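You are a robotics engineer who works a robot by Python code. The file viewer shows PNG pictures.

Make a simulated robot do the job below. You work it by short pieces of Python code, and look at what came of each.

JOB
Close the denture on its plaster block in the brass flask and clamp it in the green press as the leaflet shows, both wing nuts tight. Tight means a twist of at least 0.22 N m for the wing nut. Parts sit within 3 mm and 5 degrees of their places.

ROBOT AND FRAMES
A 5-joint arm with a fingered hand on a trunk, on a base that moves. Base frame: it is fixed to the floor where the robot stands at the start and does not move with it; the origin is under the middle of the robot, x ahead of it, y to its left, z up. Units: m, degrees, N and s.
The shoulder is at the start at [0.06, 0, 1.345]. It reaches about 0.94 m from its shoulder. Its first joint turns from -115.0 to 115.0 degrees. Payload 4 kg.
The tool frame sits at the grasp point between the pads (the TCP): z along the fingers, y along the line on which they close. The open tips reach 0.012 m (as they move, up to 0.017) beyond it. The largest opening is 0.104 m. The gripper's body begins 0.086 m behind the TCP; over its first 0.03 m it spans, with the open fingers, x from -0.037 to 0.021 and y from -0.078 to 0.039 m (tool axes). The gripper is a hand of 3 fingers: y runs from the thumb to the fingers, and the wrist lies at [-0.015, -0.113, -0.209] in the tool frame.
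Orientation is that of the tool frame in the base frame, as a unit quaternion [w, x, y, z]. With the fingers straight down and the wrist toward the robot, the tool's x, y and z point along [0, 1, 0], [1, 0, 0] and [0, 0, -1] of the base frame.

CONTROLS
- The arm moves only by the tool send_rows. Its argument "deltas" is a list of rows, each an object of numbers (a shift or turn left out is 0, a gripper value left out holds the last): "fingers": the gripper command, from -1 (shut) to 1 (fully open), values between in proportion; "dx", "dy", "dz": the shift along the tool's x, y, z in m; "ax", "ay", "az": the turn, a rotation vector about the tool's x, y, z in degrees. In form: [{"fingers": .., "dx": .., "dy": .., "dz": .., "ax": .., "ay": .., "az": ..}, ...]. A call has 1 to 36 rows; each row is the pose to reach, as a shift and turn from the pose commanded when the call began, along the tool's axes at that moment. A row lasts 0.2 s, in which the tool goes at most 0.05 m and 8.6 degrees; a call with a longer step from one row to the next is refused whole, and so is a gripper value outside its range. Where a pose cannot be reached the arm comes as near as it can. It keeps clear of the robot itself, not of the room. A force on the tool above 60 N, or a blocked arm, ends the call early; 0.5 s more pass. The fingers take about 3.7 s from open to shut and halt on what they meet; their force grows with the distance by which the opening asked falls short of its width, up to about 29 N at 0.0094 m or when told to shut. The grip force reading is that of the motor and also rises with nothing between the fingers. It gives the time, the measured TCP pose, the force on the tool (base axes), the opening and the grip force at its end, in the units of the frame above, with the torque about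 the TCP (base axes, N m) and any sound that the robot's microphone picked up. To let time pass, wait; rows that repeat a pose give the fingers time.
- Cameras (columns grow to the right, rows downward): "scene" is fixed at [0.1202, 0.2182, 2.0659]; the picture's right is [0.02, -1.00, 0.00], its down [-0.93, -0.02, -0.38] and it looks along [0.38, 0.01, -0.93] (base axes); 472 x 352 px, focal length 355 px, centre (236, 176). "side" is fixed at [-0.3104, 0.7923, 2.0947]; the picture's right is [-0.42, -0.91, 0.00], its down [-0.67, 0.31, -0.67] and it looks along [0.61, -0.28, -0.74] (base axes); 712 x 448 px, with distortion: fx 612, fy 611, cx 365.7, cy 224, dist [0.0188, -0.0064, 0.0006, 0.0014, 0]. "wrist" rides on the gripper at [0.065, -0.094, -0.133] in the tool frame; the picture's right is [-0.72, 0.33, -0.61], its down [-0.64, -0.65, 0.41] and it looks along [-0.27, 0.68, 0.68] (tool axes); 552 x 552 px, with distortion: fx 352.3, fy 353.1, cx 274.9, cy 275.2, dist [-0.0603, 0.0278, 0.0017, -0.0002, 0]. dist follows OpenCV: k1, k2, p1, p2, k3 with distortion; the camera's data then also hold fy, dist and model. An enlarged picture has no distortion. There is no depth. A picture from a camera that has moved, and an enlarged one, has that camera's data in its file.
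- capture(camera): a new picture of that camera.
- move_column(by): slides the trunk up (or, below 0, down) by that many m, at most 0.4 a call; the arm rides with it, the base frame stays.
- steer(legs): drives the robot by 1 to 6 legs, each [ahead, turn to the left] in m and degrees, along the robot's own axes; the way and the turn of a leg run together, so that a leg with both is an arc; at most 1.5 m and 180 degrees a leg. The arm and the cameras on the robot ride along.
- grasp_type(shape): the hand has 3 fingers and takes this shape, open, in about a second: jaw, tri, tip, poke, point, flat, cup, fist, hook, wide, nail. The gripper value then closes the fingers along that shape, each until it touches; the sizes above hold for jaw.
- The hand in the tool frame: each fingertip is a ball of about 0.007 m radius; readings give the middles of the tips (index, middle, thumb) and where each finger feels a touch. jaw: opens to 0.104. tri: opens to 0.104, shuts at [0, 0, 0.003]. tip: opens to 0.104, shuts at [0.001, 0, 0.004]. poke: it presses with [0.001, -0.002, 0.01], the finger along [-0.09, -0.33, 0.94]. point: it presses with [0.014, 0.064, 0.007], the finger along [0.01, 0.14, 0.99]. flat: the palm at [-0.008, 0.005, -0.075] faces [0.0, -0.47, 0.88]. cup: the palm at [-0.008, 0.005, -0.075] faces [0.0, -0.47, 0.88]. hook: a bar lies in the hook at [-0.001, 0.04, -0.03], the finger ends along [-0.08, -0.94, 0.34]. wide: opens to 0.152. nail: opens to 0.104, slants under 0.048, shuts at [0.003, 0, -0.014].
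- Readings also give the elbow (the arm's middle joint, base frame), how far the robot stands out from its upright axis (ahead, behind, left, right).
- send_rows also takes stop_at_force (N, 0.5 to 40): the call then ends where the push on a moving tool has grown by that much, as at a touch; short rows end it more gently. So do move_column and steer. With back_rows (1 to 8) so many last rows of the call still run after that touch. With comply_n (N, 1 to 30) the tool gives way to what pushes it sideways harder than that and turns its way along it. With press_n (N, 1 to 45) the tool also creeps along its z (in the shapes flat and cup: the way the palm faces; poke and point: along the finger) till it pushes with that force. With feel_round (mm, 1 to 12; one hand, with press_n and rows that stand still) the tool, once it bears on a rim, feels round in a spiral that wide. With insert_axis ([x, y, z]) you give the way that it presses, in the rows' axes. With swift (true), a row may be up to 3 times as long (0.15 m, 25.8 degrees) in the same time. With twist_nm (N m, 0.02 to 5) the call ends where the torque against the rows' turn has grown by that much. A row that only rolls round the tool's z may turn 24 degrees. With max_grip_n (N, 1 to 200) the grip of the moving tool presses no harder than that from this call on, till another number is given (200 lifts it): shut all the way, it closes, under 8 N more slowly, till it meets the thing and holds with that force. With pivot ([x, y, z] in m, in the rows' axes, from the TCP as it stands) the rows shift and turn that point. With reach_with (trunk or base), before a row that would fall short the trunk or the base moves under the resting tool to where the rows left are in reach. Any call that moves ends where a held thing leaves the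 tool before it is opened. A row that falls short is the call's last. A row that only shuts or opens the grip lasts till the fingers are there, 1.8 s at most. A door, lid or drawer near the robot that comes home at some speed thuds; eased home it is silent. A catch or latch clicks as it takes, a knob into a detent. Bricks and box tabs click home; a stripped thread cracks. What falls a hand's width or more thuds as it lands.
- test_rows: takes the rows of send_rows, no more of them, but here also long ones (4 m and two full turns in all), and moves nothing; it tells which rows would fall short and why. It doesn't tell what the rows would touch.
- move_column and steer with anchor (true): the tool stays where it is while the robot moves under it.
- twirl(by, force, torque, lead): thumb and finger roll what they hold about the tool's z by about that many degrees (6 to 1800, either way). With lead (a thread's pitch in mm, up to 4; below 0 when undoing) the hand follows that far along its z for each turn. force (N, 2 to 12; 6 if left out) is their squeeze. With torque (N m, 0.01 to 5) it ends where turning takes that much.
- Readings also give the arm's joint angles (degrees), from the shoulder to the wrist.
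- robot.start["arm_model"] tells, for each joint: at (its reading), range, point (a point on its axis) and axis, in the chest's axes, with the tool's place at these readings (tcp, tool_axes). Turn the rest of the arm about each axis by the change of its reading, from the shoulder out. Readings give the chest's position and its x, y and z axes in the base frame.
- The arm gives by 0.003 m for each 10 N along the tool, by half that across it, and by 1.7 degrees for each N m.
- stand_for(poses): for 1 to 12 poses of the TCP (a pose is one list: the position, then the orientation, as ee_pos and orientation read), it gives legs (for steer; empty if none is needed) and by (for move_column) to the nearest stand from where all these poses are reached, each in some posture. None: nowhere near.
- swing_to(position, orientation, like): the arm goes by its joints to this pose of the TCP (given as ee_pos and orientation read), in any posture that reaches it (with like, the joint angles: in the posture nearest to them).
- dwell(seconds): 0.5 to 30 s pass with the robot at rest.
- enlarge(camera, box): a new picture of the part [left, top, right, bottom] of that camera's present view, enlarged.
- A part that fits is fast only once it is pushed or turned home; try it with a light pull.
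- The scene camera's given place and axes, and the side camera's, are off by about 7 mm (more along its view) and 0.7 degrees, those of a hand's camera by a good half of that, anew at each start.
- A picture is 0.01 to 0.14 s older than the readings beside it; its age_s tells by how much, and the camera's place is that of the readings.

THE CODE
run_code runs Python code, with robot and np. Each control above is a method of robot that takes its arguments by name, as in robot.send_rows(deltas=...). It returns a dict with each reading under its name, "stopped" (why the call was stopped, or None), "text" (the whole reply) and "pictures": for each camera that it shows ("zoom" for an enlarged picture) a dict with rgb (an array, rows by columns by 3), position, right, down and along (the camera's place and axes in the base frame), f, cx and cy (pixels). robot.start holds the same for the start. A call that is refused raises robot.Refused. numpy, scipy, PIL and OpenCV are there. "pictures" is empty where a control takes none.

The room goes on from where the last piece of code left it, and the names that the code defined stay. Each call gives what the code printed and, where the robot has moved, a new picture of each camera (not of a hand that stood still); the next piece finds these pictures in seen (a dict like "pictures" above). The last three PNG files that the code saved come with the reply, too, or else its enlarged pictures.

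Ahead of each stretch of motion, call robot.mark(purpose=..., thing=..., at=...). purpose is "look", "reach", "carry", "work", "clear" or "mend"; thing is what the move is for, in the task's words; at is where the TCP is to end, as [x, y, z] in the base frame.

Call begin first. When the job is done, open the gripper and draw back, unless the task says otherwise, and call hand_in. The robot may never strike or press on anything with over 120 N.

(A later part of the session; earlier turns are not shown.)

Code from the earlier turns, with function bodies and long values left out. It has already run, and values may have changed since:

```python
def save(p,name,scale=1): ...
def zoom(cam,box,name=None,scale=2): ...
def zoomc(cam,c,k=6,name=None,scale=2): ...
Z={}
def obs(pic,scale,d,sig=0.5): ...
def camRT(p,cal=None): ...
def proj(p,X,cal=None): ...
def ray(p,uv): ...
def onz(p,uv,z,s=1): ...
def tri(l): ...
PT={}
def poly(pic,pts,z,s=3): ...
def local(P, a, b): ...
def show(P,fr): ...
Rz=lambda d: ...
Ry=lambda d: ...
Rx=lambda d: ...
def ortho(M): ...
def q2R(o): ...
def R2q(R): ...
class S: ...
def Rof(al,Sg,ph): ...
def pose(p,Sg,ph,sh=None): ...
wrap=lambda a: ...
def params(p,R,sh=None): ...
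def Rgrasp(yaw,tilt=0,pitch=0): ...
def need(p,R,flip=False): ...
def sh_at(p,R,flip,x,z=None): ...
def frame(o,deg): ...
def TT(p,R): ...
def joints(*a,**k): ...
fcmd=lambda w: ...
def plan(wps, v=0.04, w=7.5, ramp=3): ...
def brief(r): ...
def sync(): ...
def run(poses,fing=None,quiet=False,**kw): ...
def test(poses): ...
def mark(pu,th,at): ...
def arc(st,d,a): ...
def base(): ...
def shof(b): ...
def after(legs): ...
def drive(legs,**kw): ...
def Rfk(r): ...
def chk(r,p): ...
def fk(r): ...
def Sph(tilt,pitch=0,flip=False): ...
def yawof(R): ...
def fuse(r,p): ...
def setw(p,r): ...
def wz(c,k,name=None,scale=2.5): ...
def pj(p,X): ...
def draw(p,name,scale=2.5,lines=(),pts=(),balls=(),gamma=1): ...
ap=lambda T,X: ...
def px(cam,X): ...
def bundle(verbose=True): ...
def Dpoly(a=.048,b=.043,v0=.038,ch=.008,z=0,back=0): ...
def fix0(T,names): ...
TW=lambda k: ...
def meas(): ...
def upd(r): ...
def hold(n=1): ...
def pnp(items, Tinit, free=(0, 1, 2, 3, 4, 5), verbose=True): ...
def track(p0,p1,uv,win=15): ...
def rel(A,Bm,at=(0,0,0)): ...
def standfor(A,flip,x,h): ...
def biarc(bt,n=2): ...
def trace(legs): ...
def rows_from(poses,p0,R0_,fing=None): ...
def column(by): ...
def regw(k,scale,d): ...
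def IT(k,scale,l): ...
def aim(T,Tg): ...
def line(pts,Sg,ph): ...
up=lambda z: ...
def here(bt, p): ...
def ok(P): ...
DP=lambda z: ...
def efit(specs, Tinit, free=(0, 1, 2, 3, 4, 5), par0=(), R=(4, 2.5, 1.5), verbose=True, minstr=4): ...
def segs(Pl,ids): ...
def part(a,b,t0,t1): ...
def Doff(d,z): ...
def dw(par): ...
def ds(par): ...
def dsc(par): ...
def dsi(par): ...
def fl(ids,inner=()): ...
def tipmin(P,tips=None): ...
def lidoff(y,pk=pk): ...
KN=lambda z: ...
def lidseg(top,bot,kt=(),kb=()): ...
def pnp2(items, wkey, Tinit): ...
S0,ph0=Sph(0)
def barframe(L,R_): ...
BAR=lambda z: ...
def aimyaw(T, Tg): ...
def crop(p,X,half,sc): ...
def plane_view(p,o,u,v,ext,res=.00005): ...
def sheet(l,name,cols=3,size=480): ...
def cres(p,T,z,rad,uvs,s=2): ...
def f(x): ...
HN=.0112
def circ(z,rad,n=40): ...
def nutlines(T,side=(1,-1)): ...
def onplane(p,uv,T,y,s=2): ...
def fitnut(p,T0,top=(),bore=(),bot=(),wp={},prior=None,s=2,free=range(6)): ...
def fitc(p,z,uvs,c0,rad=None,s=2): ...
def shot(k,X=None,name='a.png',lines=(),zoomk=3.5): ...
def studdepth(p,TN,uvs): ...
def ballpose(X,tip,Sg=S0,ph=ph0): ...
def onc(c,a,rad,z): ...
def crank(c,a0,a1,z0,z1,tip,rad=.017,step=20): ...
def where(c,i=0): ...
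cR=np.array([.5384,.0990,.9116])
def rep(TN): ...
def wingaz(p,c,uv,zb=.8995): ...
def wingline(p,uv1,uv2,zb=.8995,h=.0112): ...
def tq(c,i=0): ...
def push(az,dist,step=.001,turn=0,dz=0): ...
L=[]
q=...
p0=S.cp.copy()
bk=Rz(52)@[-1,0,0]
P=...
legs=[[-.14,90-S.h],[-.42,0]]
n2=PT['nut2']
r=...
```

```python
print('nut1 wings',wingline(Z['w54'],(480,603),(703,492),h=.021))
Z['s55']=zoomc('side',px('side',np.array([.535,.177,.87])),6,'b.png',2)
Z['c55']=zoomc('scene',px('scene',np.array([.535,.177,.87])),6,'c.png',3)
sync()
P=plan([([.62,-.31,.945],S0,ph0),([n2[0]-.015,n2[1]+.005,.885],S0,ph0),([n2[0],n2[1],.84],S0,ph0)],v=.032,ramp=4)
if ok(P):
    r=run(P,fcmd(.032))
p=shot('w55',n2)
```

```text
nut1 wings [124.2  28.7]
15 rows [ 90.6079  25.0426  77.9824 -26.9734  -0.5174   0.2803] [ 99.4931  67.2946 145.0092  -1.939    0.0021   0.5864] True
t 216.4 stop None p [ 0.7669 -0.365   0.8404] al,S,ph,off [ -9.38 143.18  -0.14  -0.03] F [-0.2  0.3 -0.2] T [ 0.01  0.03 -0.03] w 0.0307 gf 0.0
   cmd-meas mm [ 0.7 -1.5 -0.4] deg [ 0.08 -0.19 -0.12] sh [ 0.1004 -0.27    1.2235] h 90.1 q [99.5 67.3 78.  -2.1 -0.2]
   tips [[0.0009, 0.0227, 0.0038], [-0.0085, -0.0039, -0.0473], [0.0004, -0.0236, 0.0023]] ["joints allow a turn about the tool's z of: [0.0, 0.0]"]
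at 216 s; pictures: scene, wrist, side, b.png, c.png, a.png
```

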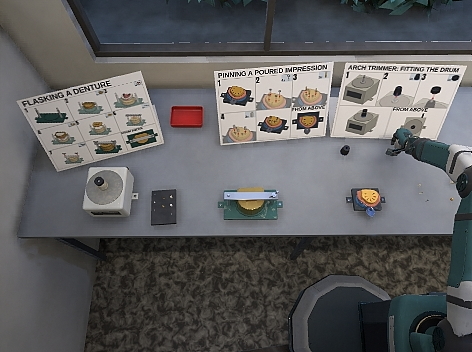

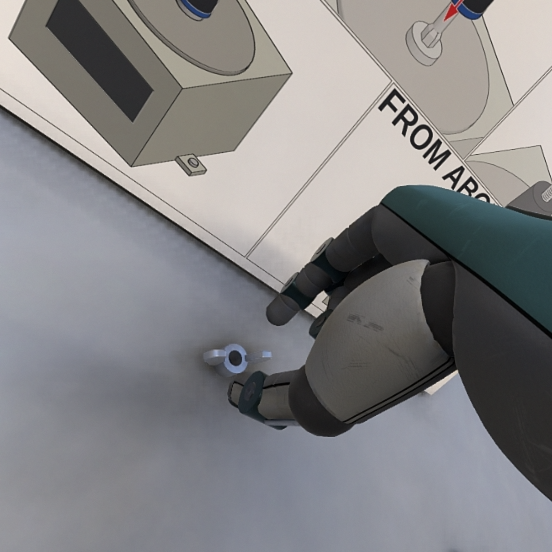

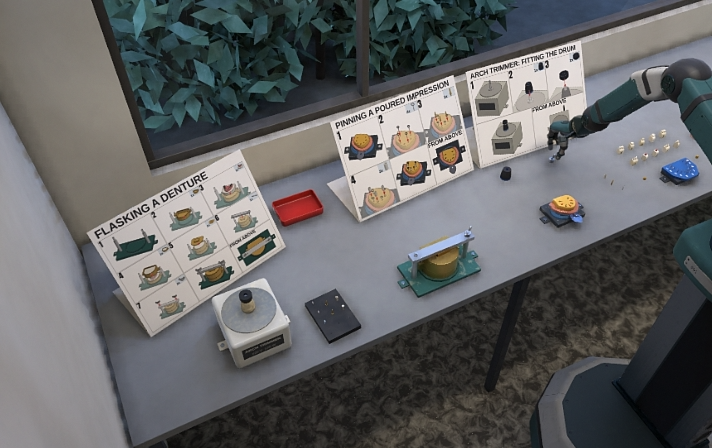

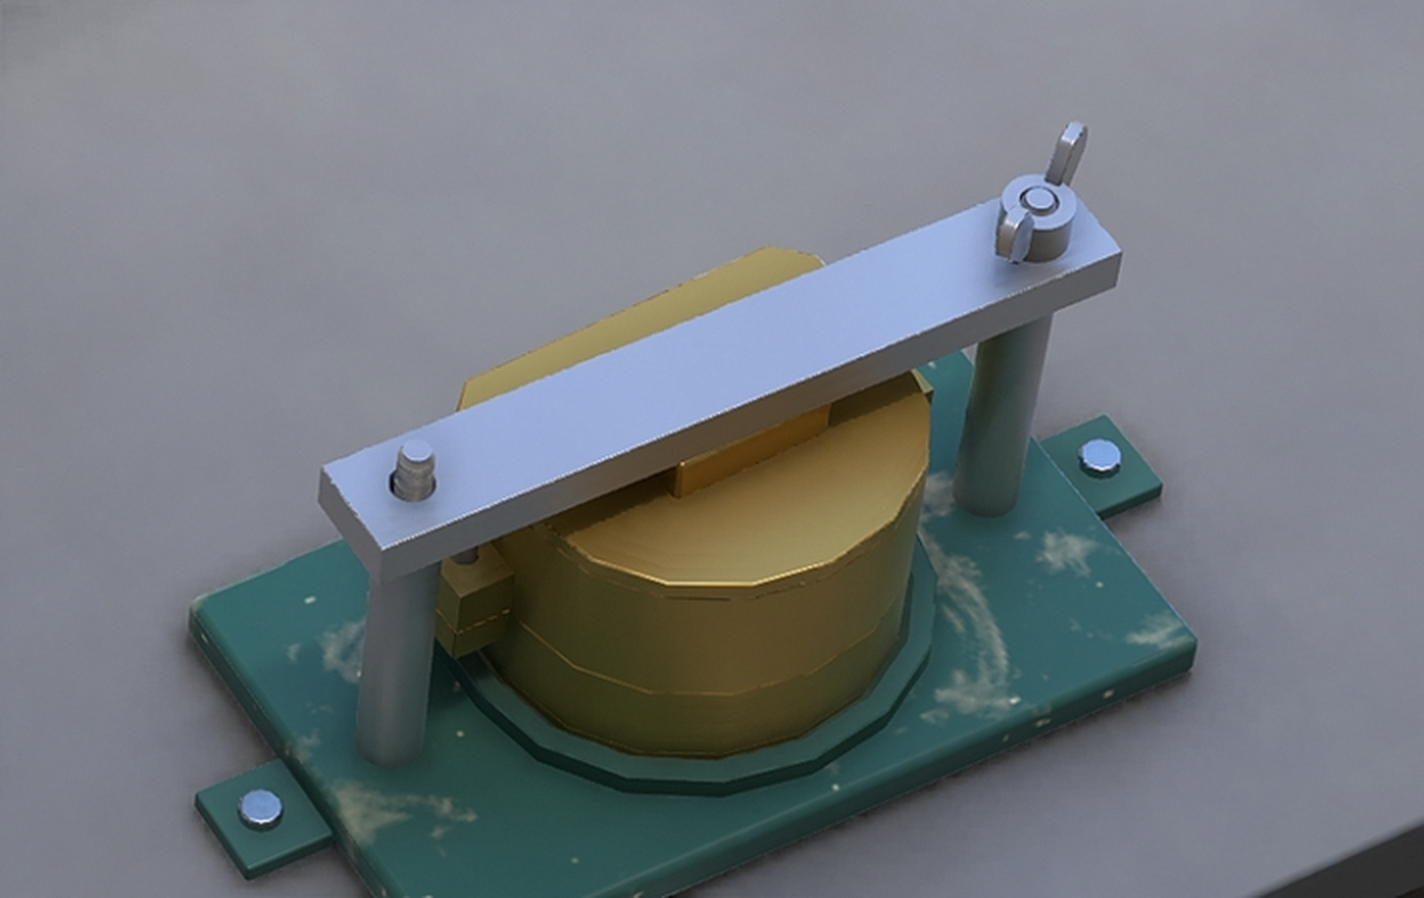

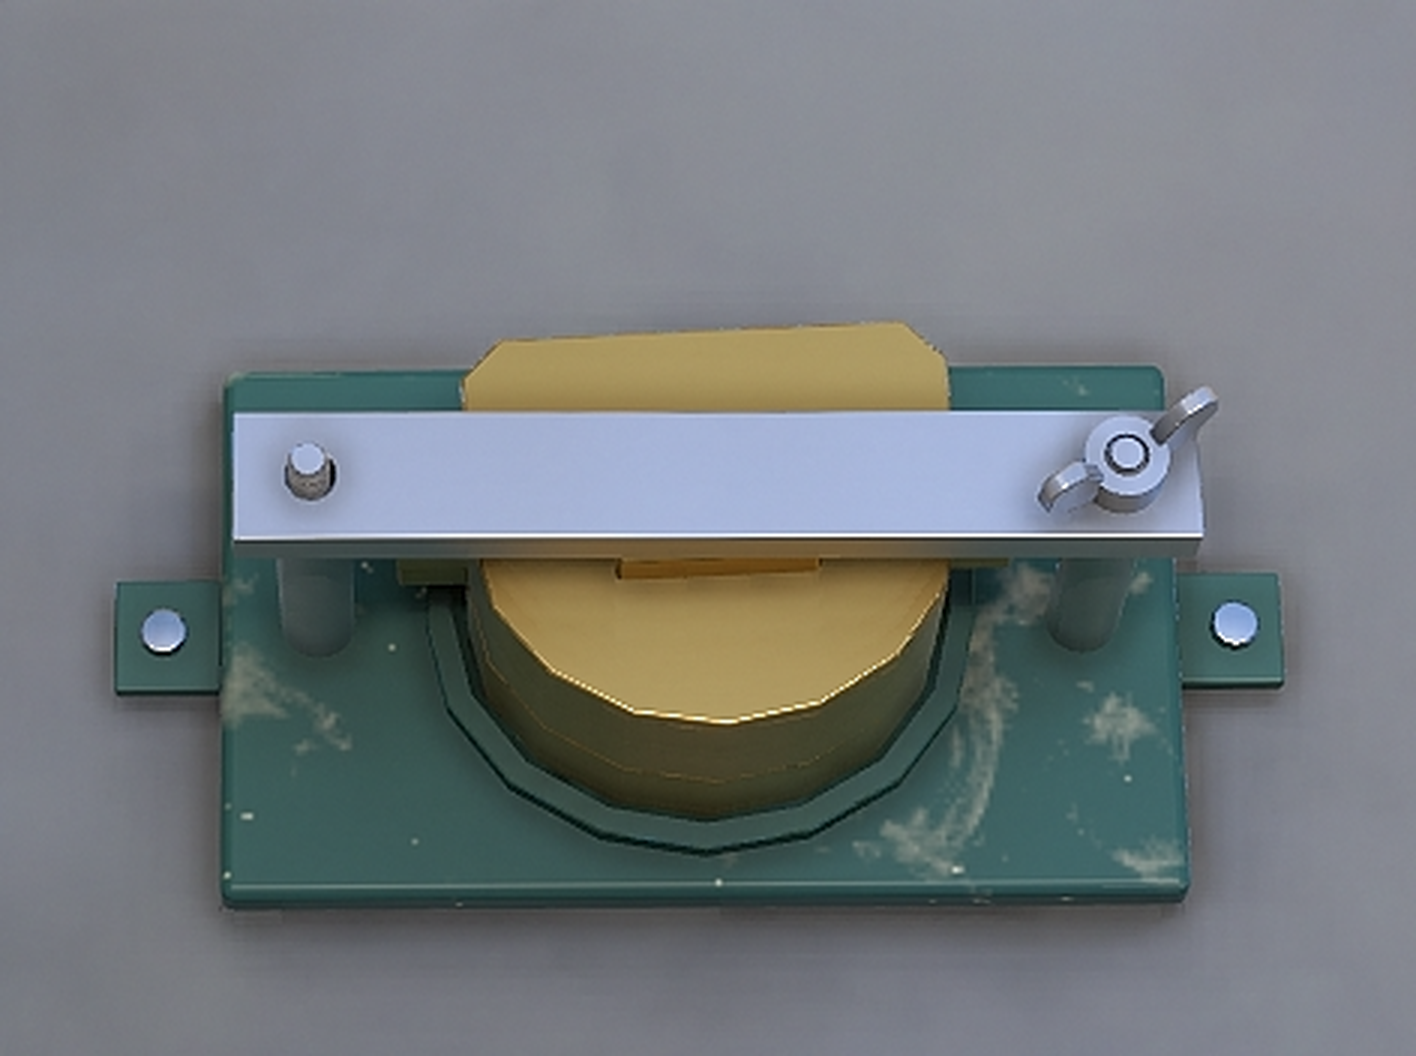

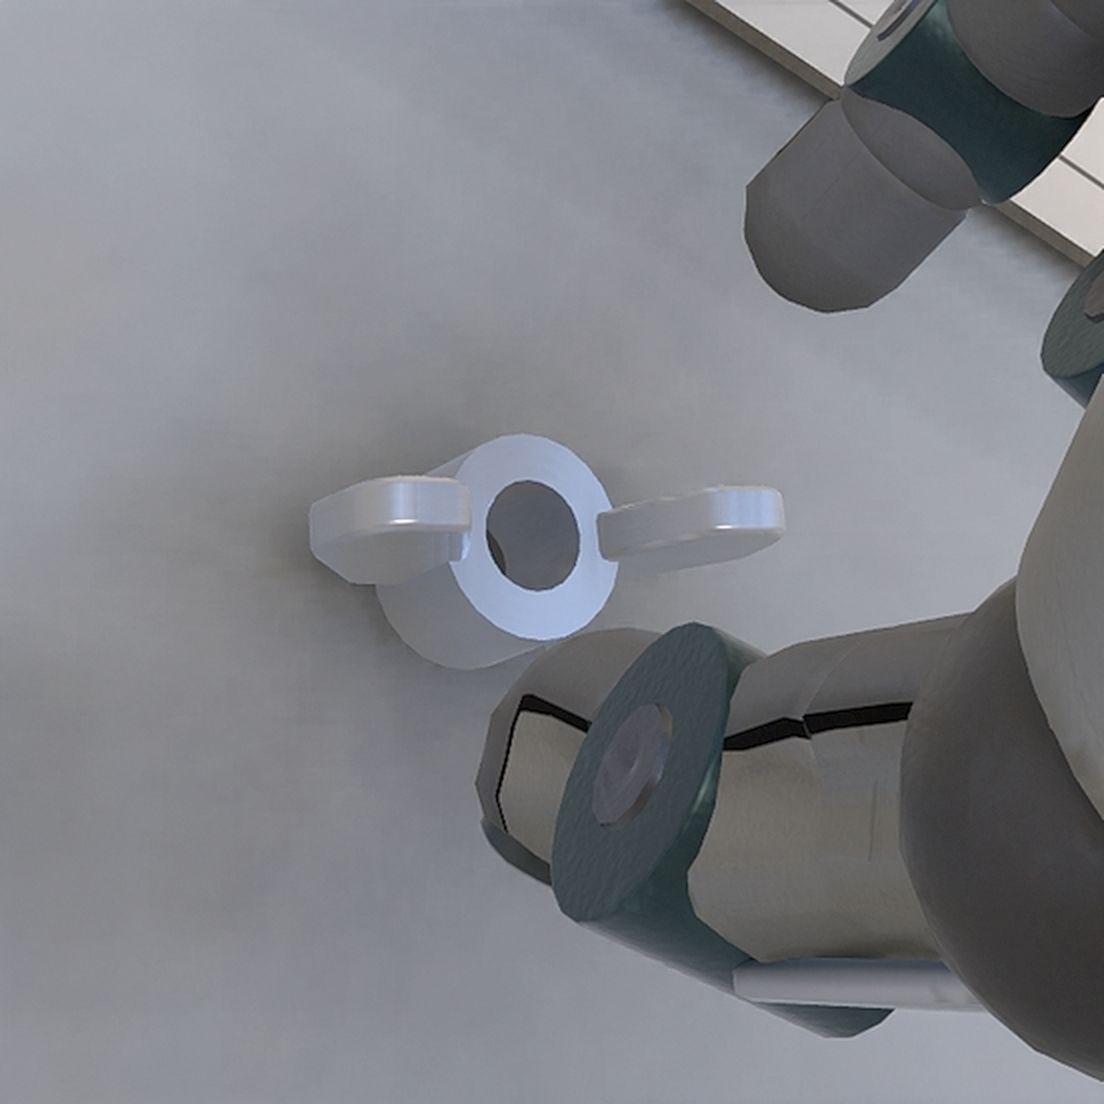

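```python
c=onz(p,(533,535.5),.8+HN,2); c[2]=.8; print(c,wingline(p,(400,502),(727,508),.8,.021))
Tt=TT(S.p,S.R); print('in tool',ap(np.linalg.inv(Tt),c))
TN=fitnut(p,frame(c,115),[(458,478),(478,447),(520,434),(560,445),(595,478),(618,570),(605,607),(580,632),(545,640),(505,630),(472,602),(452,568)],[(528,480),(557,490),(575,515),(580,545),(570,577),(540,591),(510,579),(491,552),(486,522),(500,490)],[(378,590),(393,627),(425,657),(465,670)]); rep(TN)
off=S.cp-S.p
R=pose(c,S0,ph0); g=c-R@[.0005,-.0003,0]+up(.0125)+off*[1,1,.5]
P=line([g+up(z) for z in (.022,.014,.007,.003,.0015,.0007,0)],S0,ph0)
r=run(P,fcmd(.028),stop_at_force=2.5)
Tt=TT(S.p,S.R); p=shot('w56',n2,lines=nutlines(frame(c,115),(1,)))
print('nut in tool',ap(np.linalg.inv(Tt),c))
```

```text
[ 0.7671 -0.3638  0.8   ] [115.5  28.7]
in tool [0.0013 0.0001 0.0404]
res [-0.24  0.13  0.04 -0.02 -0.15 -0.03  0.09  0.15  0.02  0.02  0.01  0.07  0.04  0.11  0.01 -0.1   0.02 -0.02 -0.04 -0.02  0.08  0.13 -0.1   0.02 -0.04  0.03]
axis [0.8 0.2] wing az 116.5 world [ 0.7674 -0.3643  0.7992]
t 218.2 stop None p [ 0.768  -0.3639  0.8133] al,S,ph,off [ -9.29 143.15  -0.09   0.01] F [-0.9  0.6 -0.3] T [-0.02  0.   -0.01] w 0.0271 gf 0.0
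   cmd-meas mm [-0.  -1.8 -1. ] deg [ 0.03 -0.15 -0.24] sh [ 0.1005 -0.27    1.2235] h 90.1 q [99.4 71.3 75.1 -3.2  0. ]
   tips [[-0.0002, 0.0209, 0.0036], [-0.0086, -0.0036, -0.0465], [0.0002, -0.0222, 0.0041]] ["joints allow a turn about the tool's z of: [0.0, 0.0]"]
nut in tool [ 0.     -0.0009  0.0133]
at 218 s; pictures: scene, wrist, side, a.png
```

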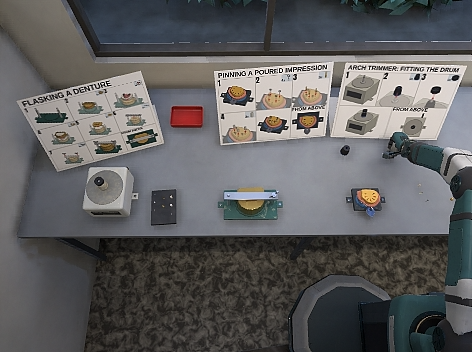

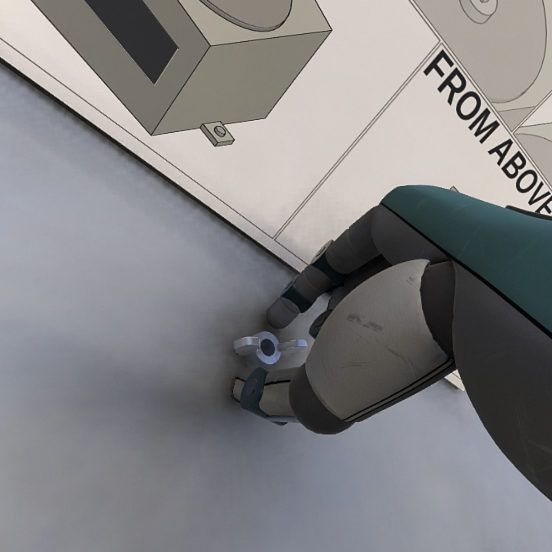

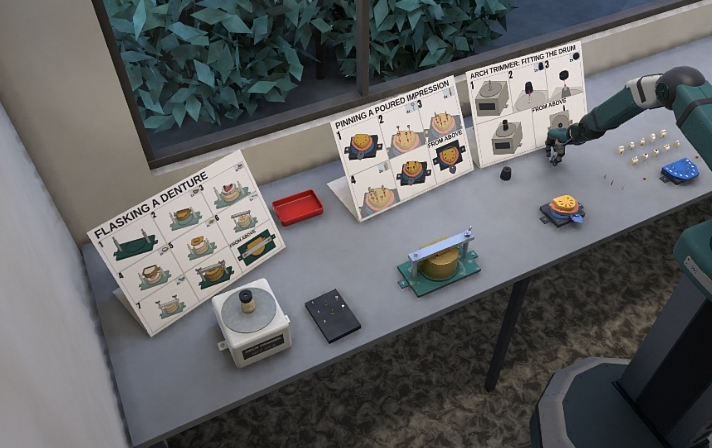

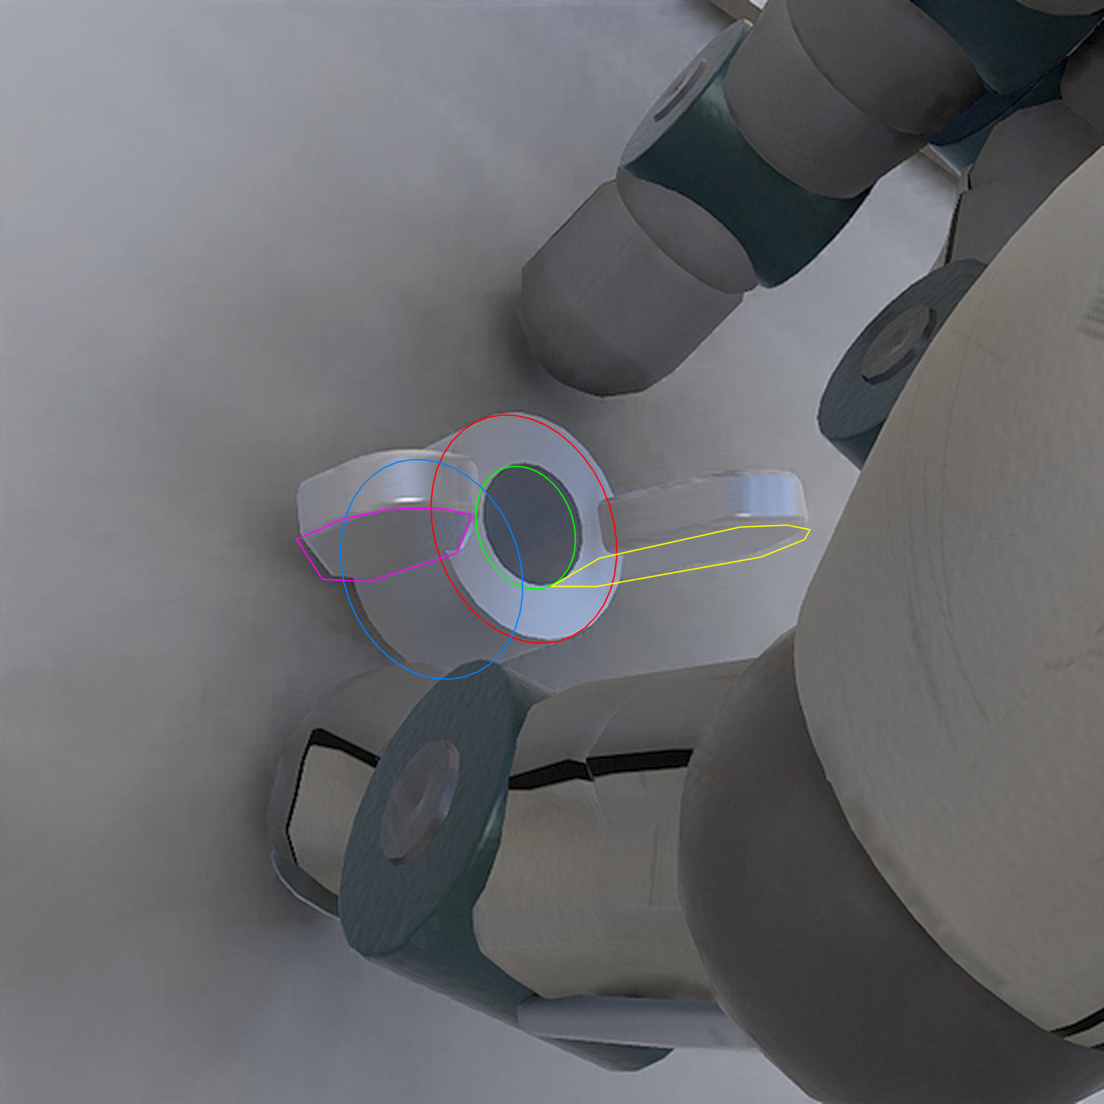

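```python
def intool(p,uv,z,T=None):
    Ti=np.linalg.inv(p['T'] if T is None else T); t,d=ray(p,np.array(uv)/2); t=ap(Ti,t); d=Ti[:3,:3]@d; return t+d*(z-t[2])/d[2]
e=intool(p,(532,524),.0020); print(e)
d=S.R@[e[0]-.0004,0,0]
P=line([S.cp+d*k+up(z) for k,z in ((.6,-.0005),(1,-.0011))],S0,ph0)
r=run(P,stop_at_force=1.8)
r=run(hold(1),-1,max_grip_n=7)
p=shot('w57',n2,lines=nutlines(frame(c,115),(1,)))
```

```text
[-0.0003 -0.0005  0.002 ]
t 219.4 stop stopped in row 2: the force on the tool changed by as much as was asked; the commanded pose now lies on the row's line, as far along as the tool got p [ 0.769  -0.3651  0.8127] al,S,ph,off [ -9.36 143.06  -0.14  -0.02] F [-1.2  0.3  1. ] T [ 0.   -0.03  0.03] w 0.0271 gf 0.0
   cmd-meas mm [-1.1 -1.3 -1.5] deg [ 0.1  -0.07 -0.24] sh [ 0.1004 -0.27    1.2235] h 90.1 q [99.5 71.4 74.8 -3.2 -0.1]
   tips [[-0.0002, 0.0209, 0.0036], [-0.0086, -0.0036, -0.0465], [0.0002, -0.0222, 0.0041]] ['touch: [[0.0019, 0.0231, 0.013], -, -]', "joints allow a turn about the tool's z of: [0.0, 0.0]", "stopped in row 2: the force on the tool changed by as much as was asked; the commanded pose now lies on the row's line, as far along as the tool got"]
t 221.7 stop None p [ 0.769  -0.3651  0.8127] al,S,ph,off [ -9.36 143.1   -0.14  -0.03] F [0.2 0.7 0.2] T [ 0.02 -0.02  0.  ] w 0.0107 gf 7.0
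   cmd-meas mm [-0.  -0.1 -0. ] deg [-0.01 -0.04  0.  ] sh [ 0.1005 -0.27    1.2235] h 90.1 q [99.5 71.4 74.8 -3.1 -0.1]
   tips [[0.0, 0.0127, 0.0046], [-0.008, -0.0032, -0.0567], [0.0014, -0.0134, 0.0029]] ['mean force: [0.04, -0.17, 0.22]', 'touch: [[-0.0002, 0.008, 0.0043], -, [0.0019, -0.0069, 0.0037]]', "joints allow a turn about the tool's z of: [0.0, 0.0]"]
at 222 s; pictures: scene, wrist, side, a.png
```

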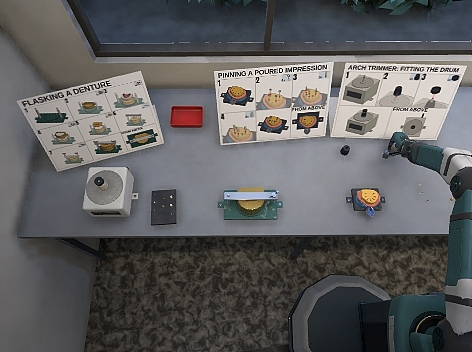

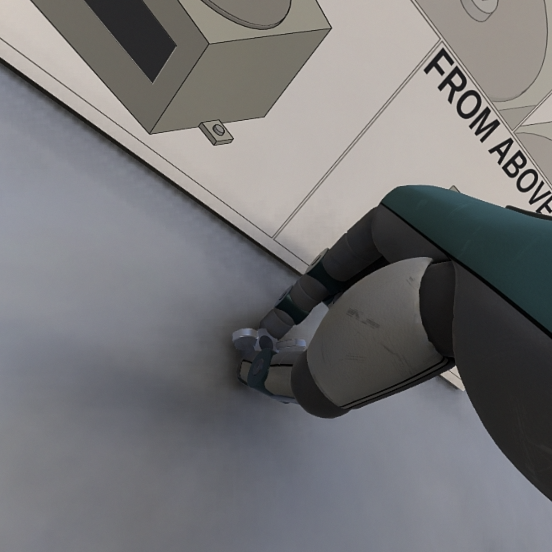

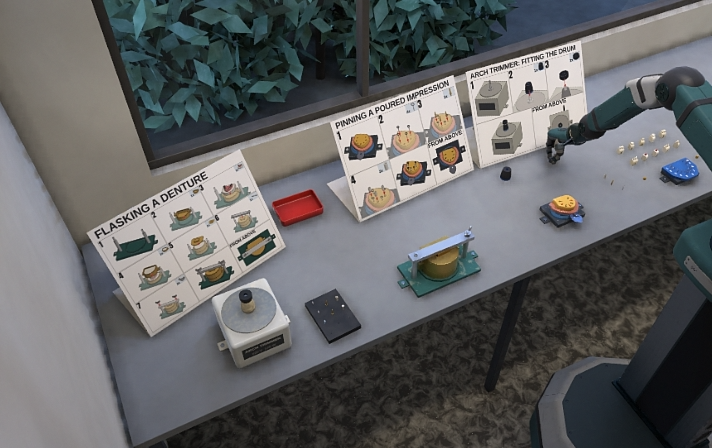

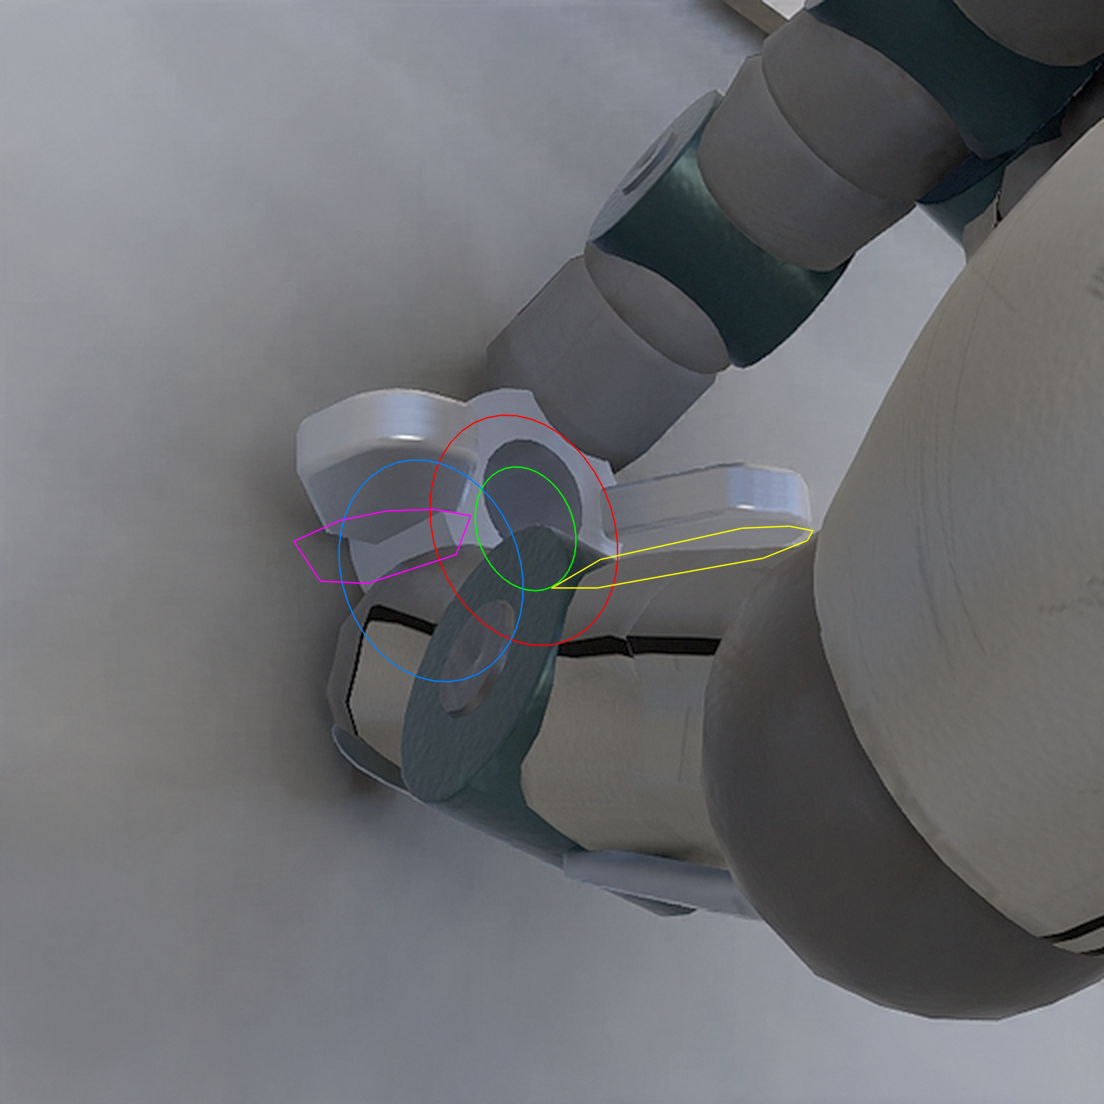

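```python
pL=PT['postL']; NT=np.array([.0006,.0005,.0126])
R=pose(pL,S0,ph0); tg=pL-R@NT; print(tg)
p0=S.cp.copy()
P=plan([(p0+up(.03),S0,ph0),(p0+[-.025,.04,.11],S0,ph0),([.725,-.14,.965],S0,ph0),([.66,.08,.97],S0,ph0),(tg+[.035,-.035,.034],S0,ph0),(tg+up(.022),S0,ph0)],v=.04,ramp=5)
print(tipmin(P,np.array([[0,0,.013]])))
if ok(P):
    mark('carry','wing nut',tg-up(.008))
    r=run(P)
p=shot('w58',lines=[circ(0,.003)+pL])
Z['s58']=zoomc('side',px('side',pL+up(.015)),6); Z['c58']=zoomc('scene',px('scene',pL+up(.015)),6)
Tt=TT(S.p,S.R); T0=frame(ap(Tt,NT),yawof(S.R)+117)
Z['s58c']=crop(Z['s58'],pL+up(.02),80,1); Z['c58c']=crop(Z['c58'],pL+up(.02),60,1)
draw(Z['s58c'],'b.png',6,lines=[circ(0,.003)+pL]+nutlines(T0,())[:3]); draw(Z['c58c'],'c.png',8,lines=[circ(0,.003)+pL]+nutlines(T0,())[:3])
```

```text
[0.5325 0.2539 0.9242]
0.021614115757994774
24 rows [40.9224 46.9707 75.596  -2.9161 -0.0968  0.5239] [99.5278 70.3588 95.0319  6.2599  0.0021  0.5942] True
t 227.0 stop None p [0.535  0.2545 0.948 ] al,S,ph,off [ 49.09 142.71   0.1   -0.01] F [-0.6  0.1 -1.2] T [ 0.01  0.03 -0.01] w 0.0114 gf 7.0
   cmd-meas mm [-2.5 -0.5 -1.8] deg [-0.25  0.15  0.23] sh [ 0.1005 -0.2699  1.2235] h 90.1 q [41.1 54.5 82.6  5.6  0.1]
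   tips [[0.001, 0.0114, 0.0034], [-0.0083, -0.0016, -0.0589], [0.0014, -0.0134, 0.0029]] ['touch: [[0.0013, 0.0067, 0.0042], -, [0.0014, -0.0082, 0.0029]]', "joints allow a turn about the tool's z of: [0.0, 0.0]"]
at 227 s; pictures: scene, wrist, side, a.png, b.png, c.png
```

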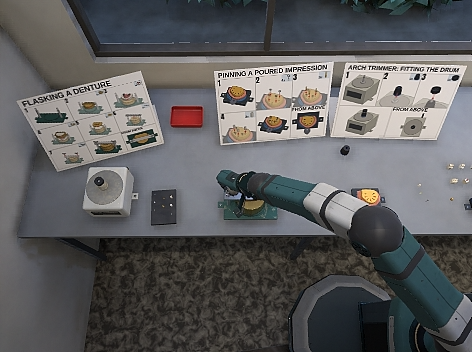

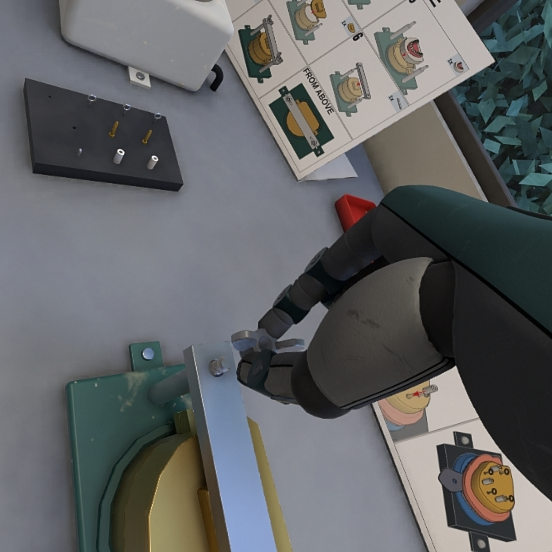

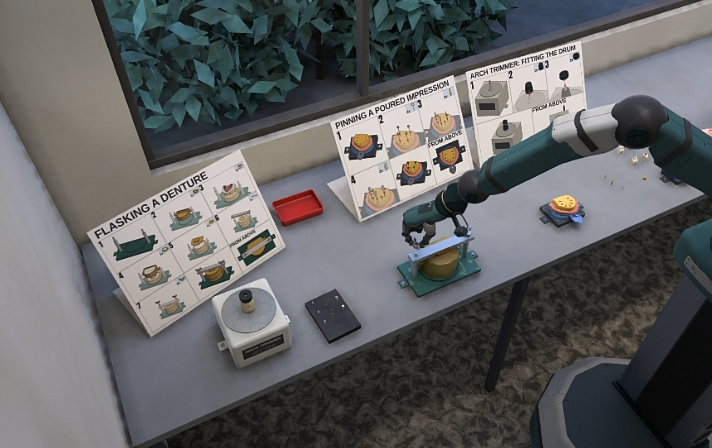

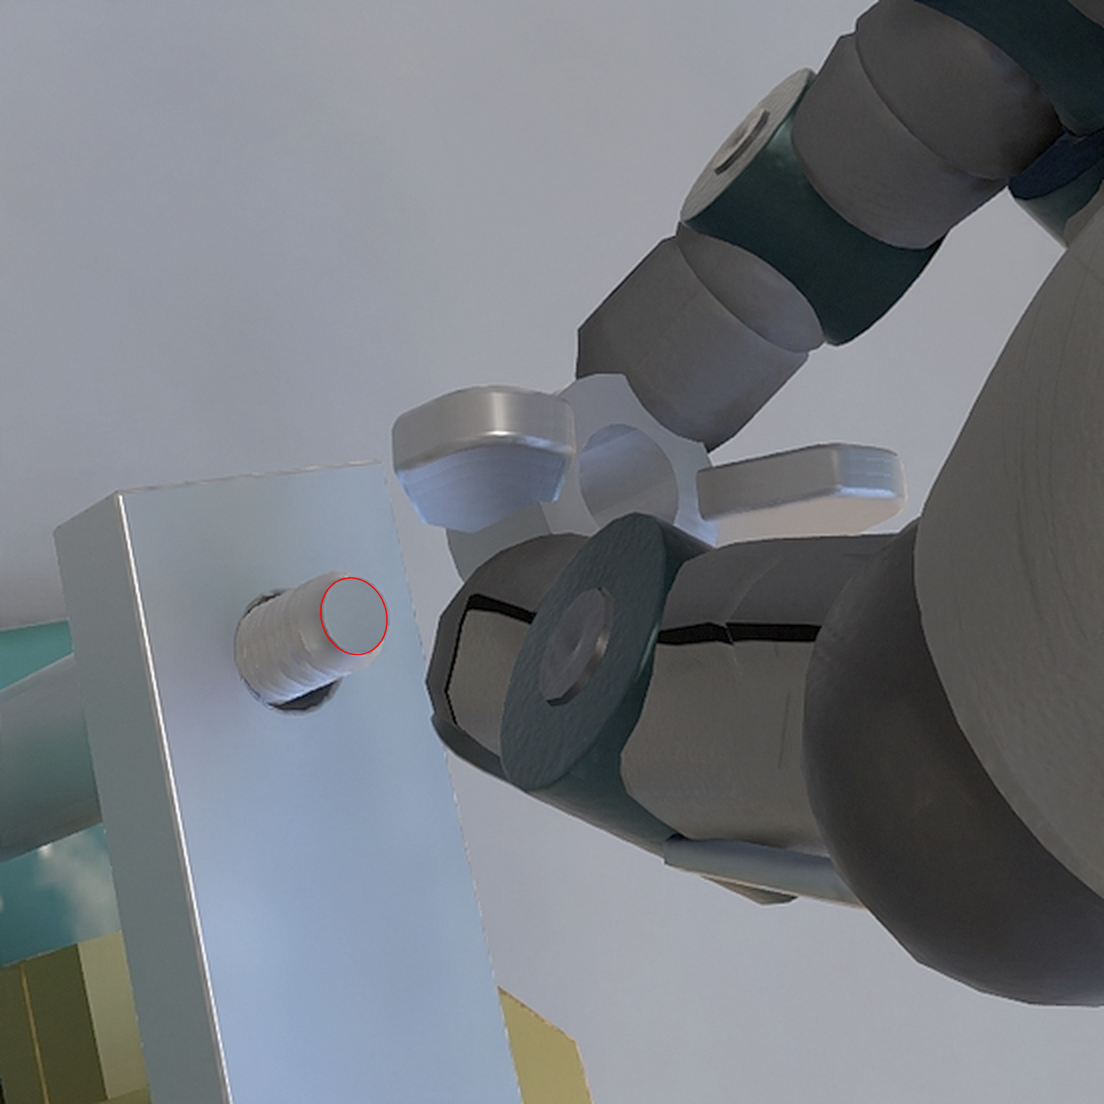

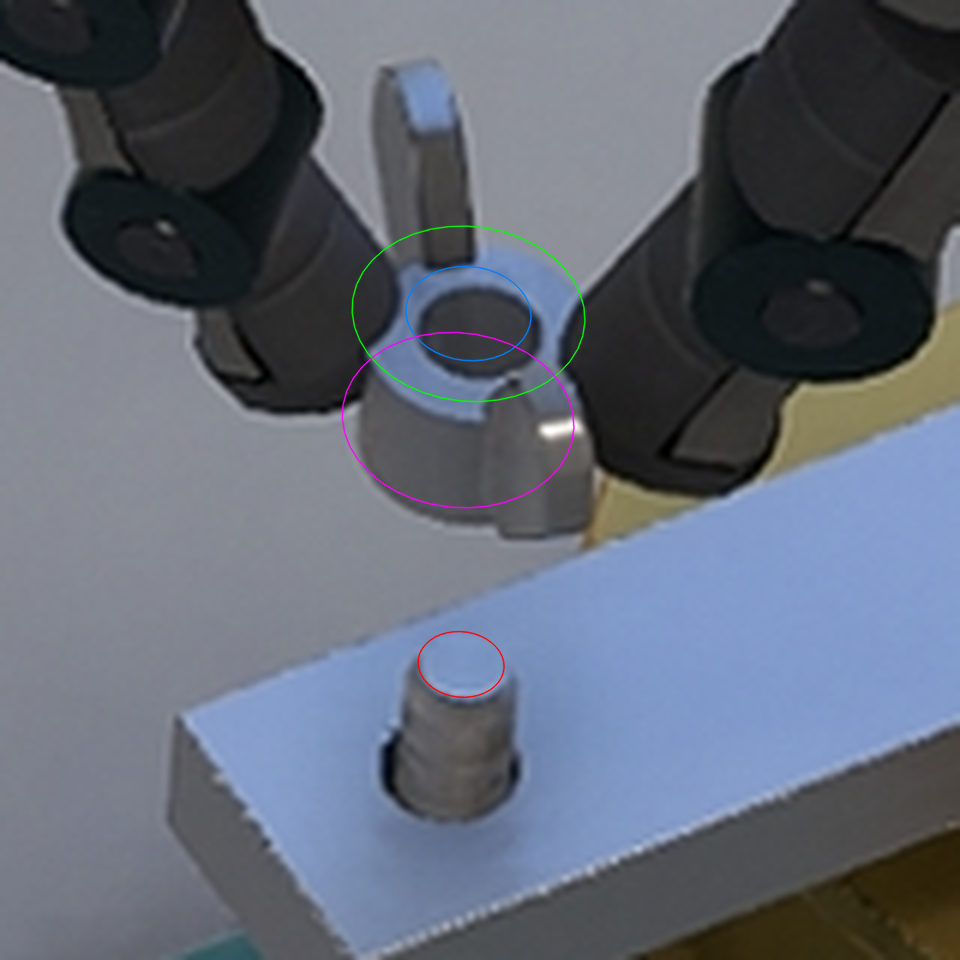

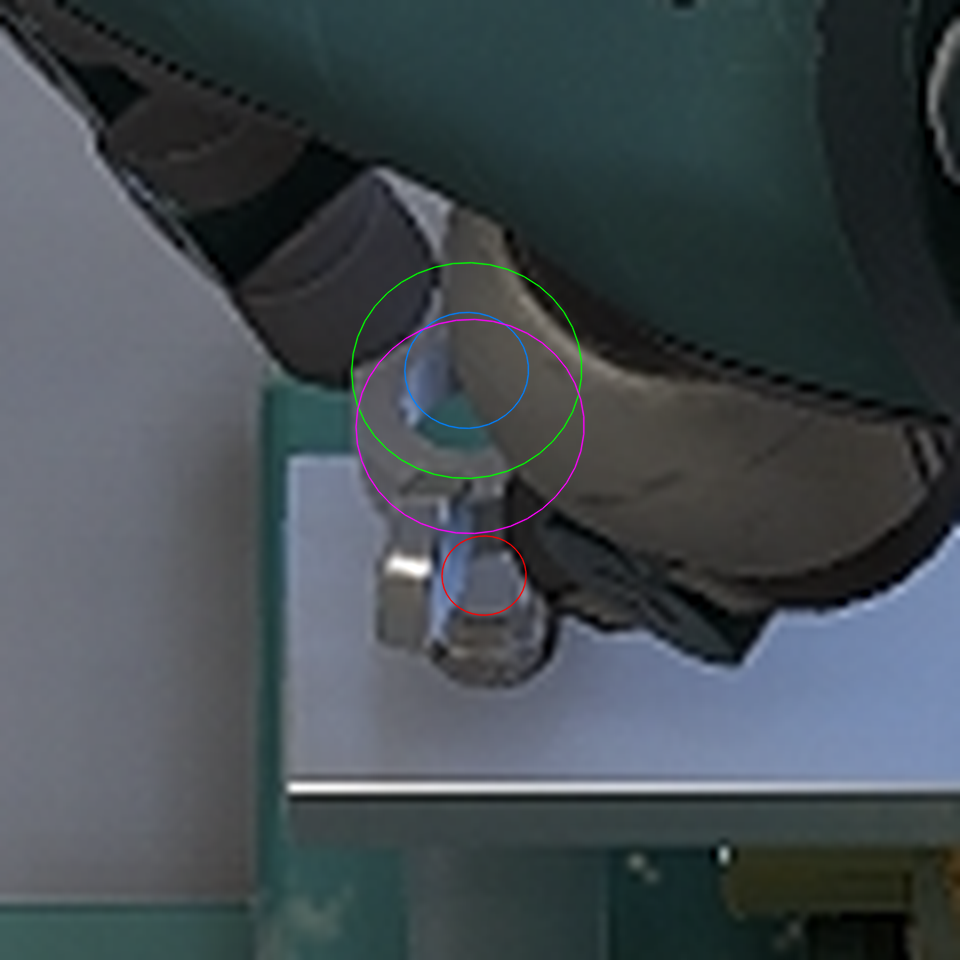

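```python
Xn=tri([(Z['w58'],np.array((629,485))/2),(Z['s58c'],np.array((480,333))/6)])
Xs=tri([(Z['w58'],np.array((354,616))/2),(Z['s58c'],np.array((461,662))/6)])
print(Xn,Xs,Xn-Xs, ap(np.linalg.inv(Tt),Xn))
print('scene',onz(Z['c58c'],(467,392),Xn[2],8))
Xn3=tri([(Z['w58'],np.array((629,485))/2),(Z['s58c'],np.array((480,333))/6),(Z['c58c'],np.array((467,392))/8)]); print(Xn3)
TN=fitnut(Z['w58'],T0,[(560,394),(585,377),(615,374),(710,458),(718,530),(543,508),(553,533)],[(620,424),(648,434),(670,462),(679,498),(600,527),(585,500),(580,468),(591,437)],[(447,535),(452,560),(464,582)],dict(junc=(541,502),root=(470,533)),prior=lambda T:np.r_[(pj(Z['s58c'],ap(T,[0,0,HN]))-np.array((480,333))/6)*.4,cres(Z['s58c'],T,0,.00785,[(357,445),(380,490),(420,513),(470,524)],6)]); rep(TN); print(np.linalg.inv(Tt)@TN)
```

```text
[0.5332 0.2553 0.9465] [0.5323 0.2547 0.9118] [0.0009 0.0006 0.0348] [ 0.0019 -0.0005  0.0015]
scene [0.5333 0.2552 0.9465]
[0.5333 0.2553 0.9465]
res [-0.02  0.   -0.04  0.1   0.07 -0.03  0.   -0.    0.07  0.04  0.08  0.03 -0.06 -0.05 -0.02 -0.08  0.09 -0.01  0.03  0.04 -0.34  0.04 -0.23 -0.33 -0.14  0.14
  0.09  0.21]
axis [ 1.2 -0.1] wing az 170.4 world [0.5333 0.2554 0.9353]
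[[ 0.8531 -0.5215 -0.0155  0.0018]
 [-0.5213 -0.8532  0.0179 -0.0004]
 [-0.0226 -0.0072 -0.9997  0.0127]
 [ 0.      0.      0.      1.    ]]
at 227 s; pictures: none, as the robot has not moved
```

```python
GN=np.linalg.inv(Tt)@TN
tg=S.cp+[-.001,-.00065,-.0235]
P=line([tg+up(z) for z in (.018,.011,.006,.003,.0015)],S0,ph0)
r=run(P,stop_at_force=3)
def three(k,X,lines):
    p=shot('w'+k,X,lines=lines)
    Z['s'+k]=crop(zoomc('side',px('side',X),6),X+up(.003),80,1); Z['c'+k]=crop(zoomc('scene',px('scene',X),6),X+up(.003),60,1)
    draw(Z['s'+k],'b.png',6,lines=lines); draw(Z['c'+k],'c.png',8,lines=lines); return p
p=three('59',pL,nutlines(frame(pL+up(.0015),170),())[:3])
```

```text
t 228.4 stop None p [0.5336 0.2547 0.9248] al,S,ph,off [ 49.18 142.87   0.16  -0.05] F [0.4 0.7 0.1] T [-0.04  0.03  0.02] w 0.0125 gf 7.4
   cmd-meas mm [-2.2 -1.4 -0.6] deg [-0.14  0.05  0.22] sh [ 0.1004 -0.2698  1.2235] h 90.1 q [41.  57.1 81.9  3.8  0.2]
   tips [[0.001, 0.0114, 0.0034], [-0.0083, -0.0016, -0.0589], [0.0008, -0.0142, 0.0016]] ['touch: [[0.0001, 0.0073, 0.004], -, [0.0019, -0.0073, 0.0026]]', "joints allow a turn about the tool's z of: [0.0, 0.0]"]
at 228 s; pictures: scene, wrist, side, a.png, b.png, c.png
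```

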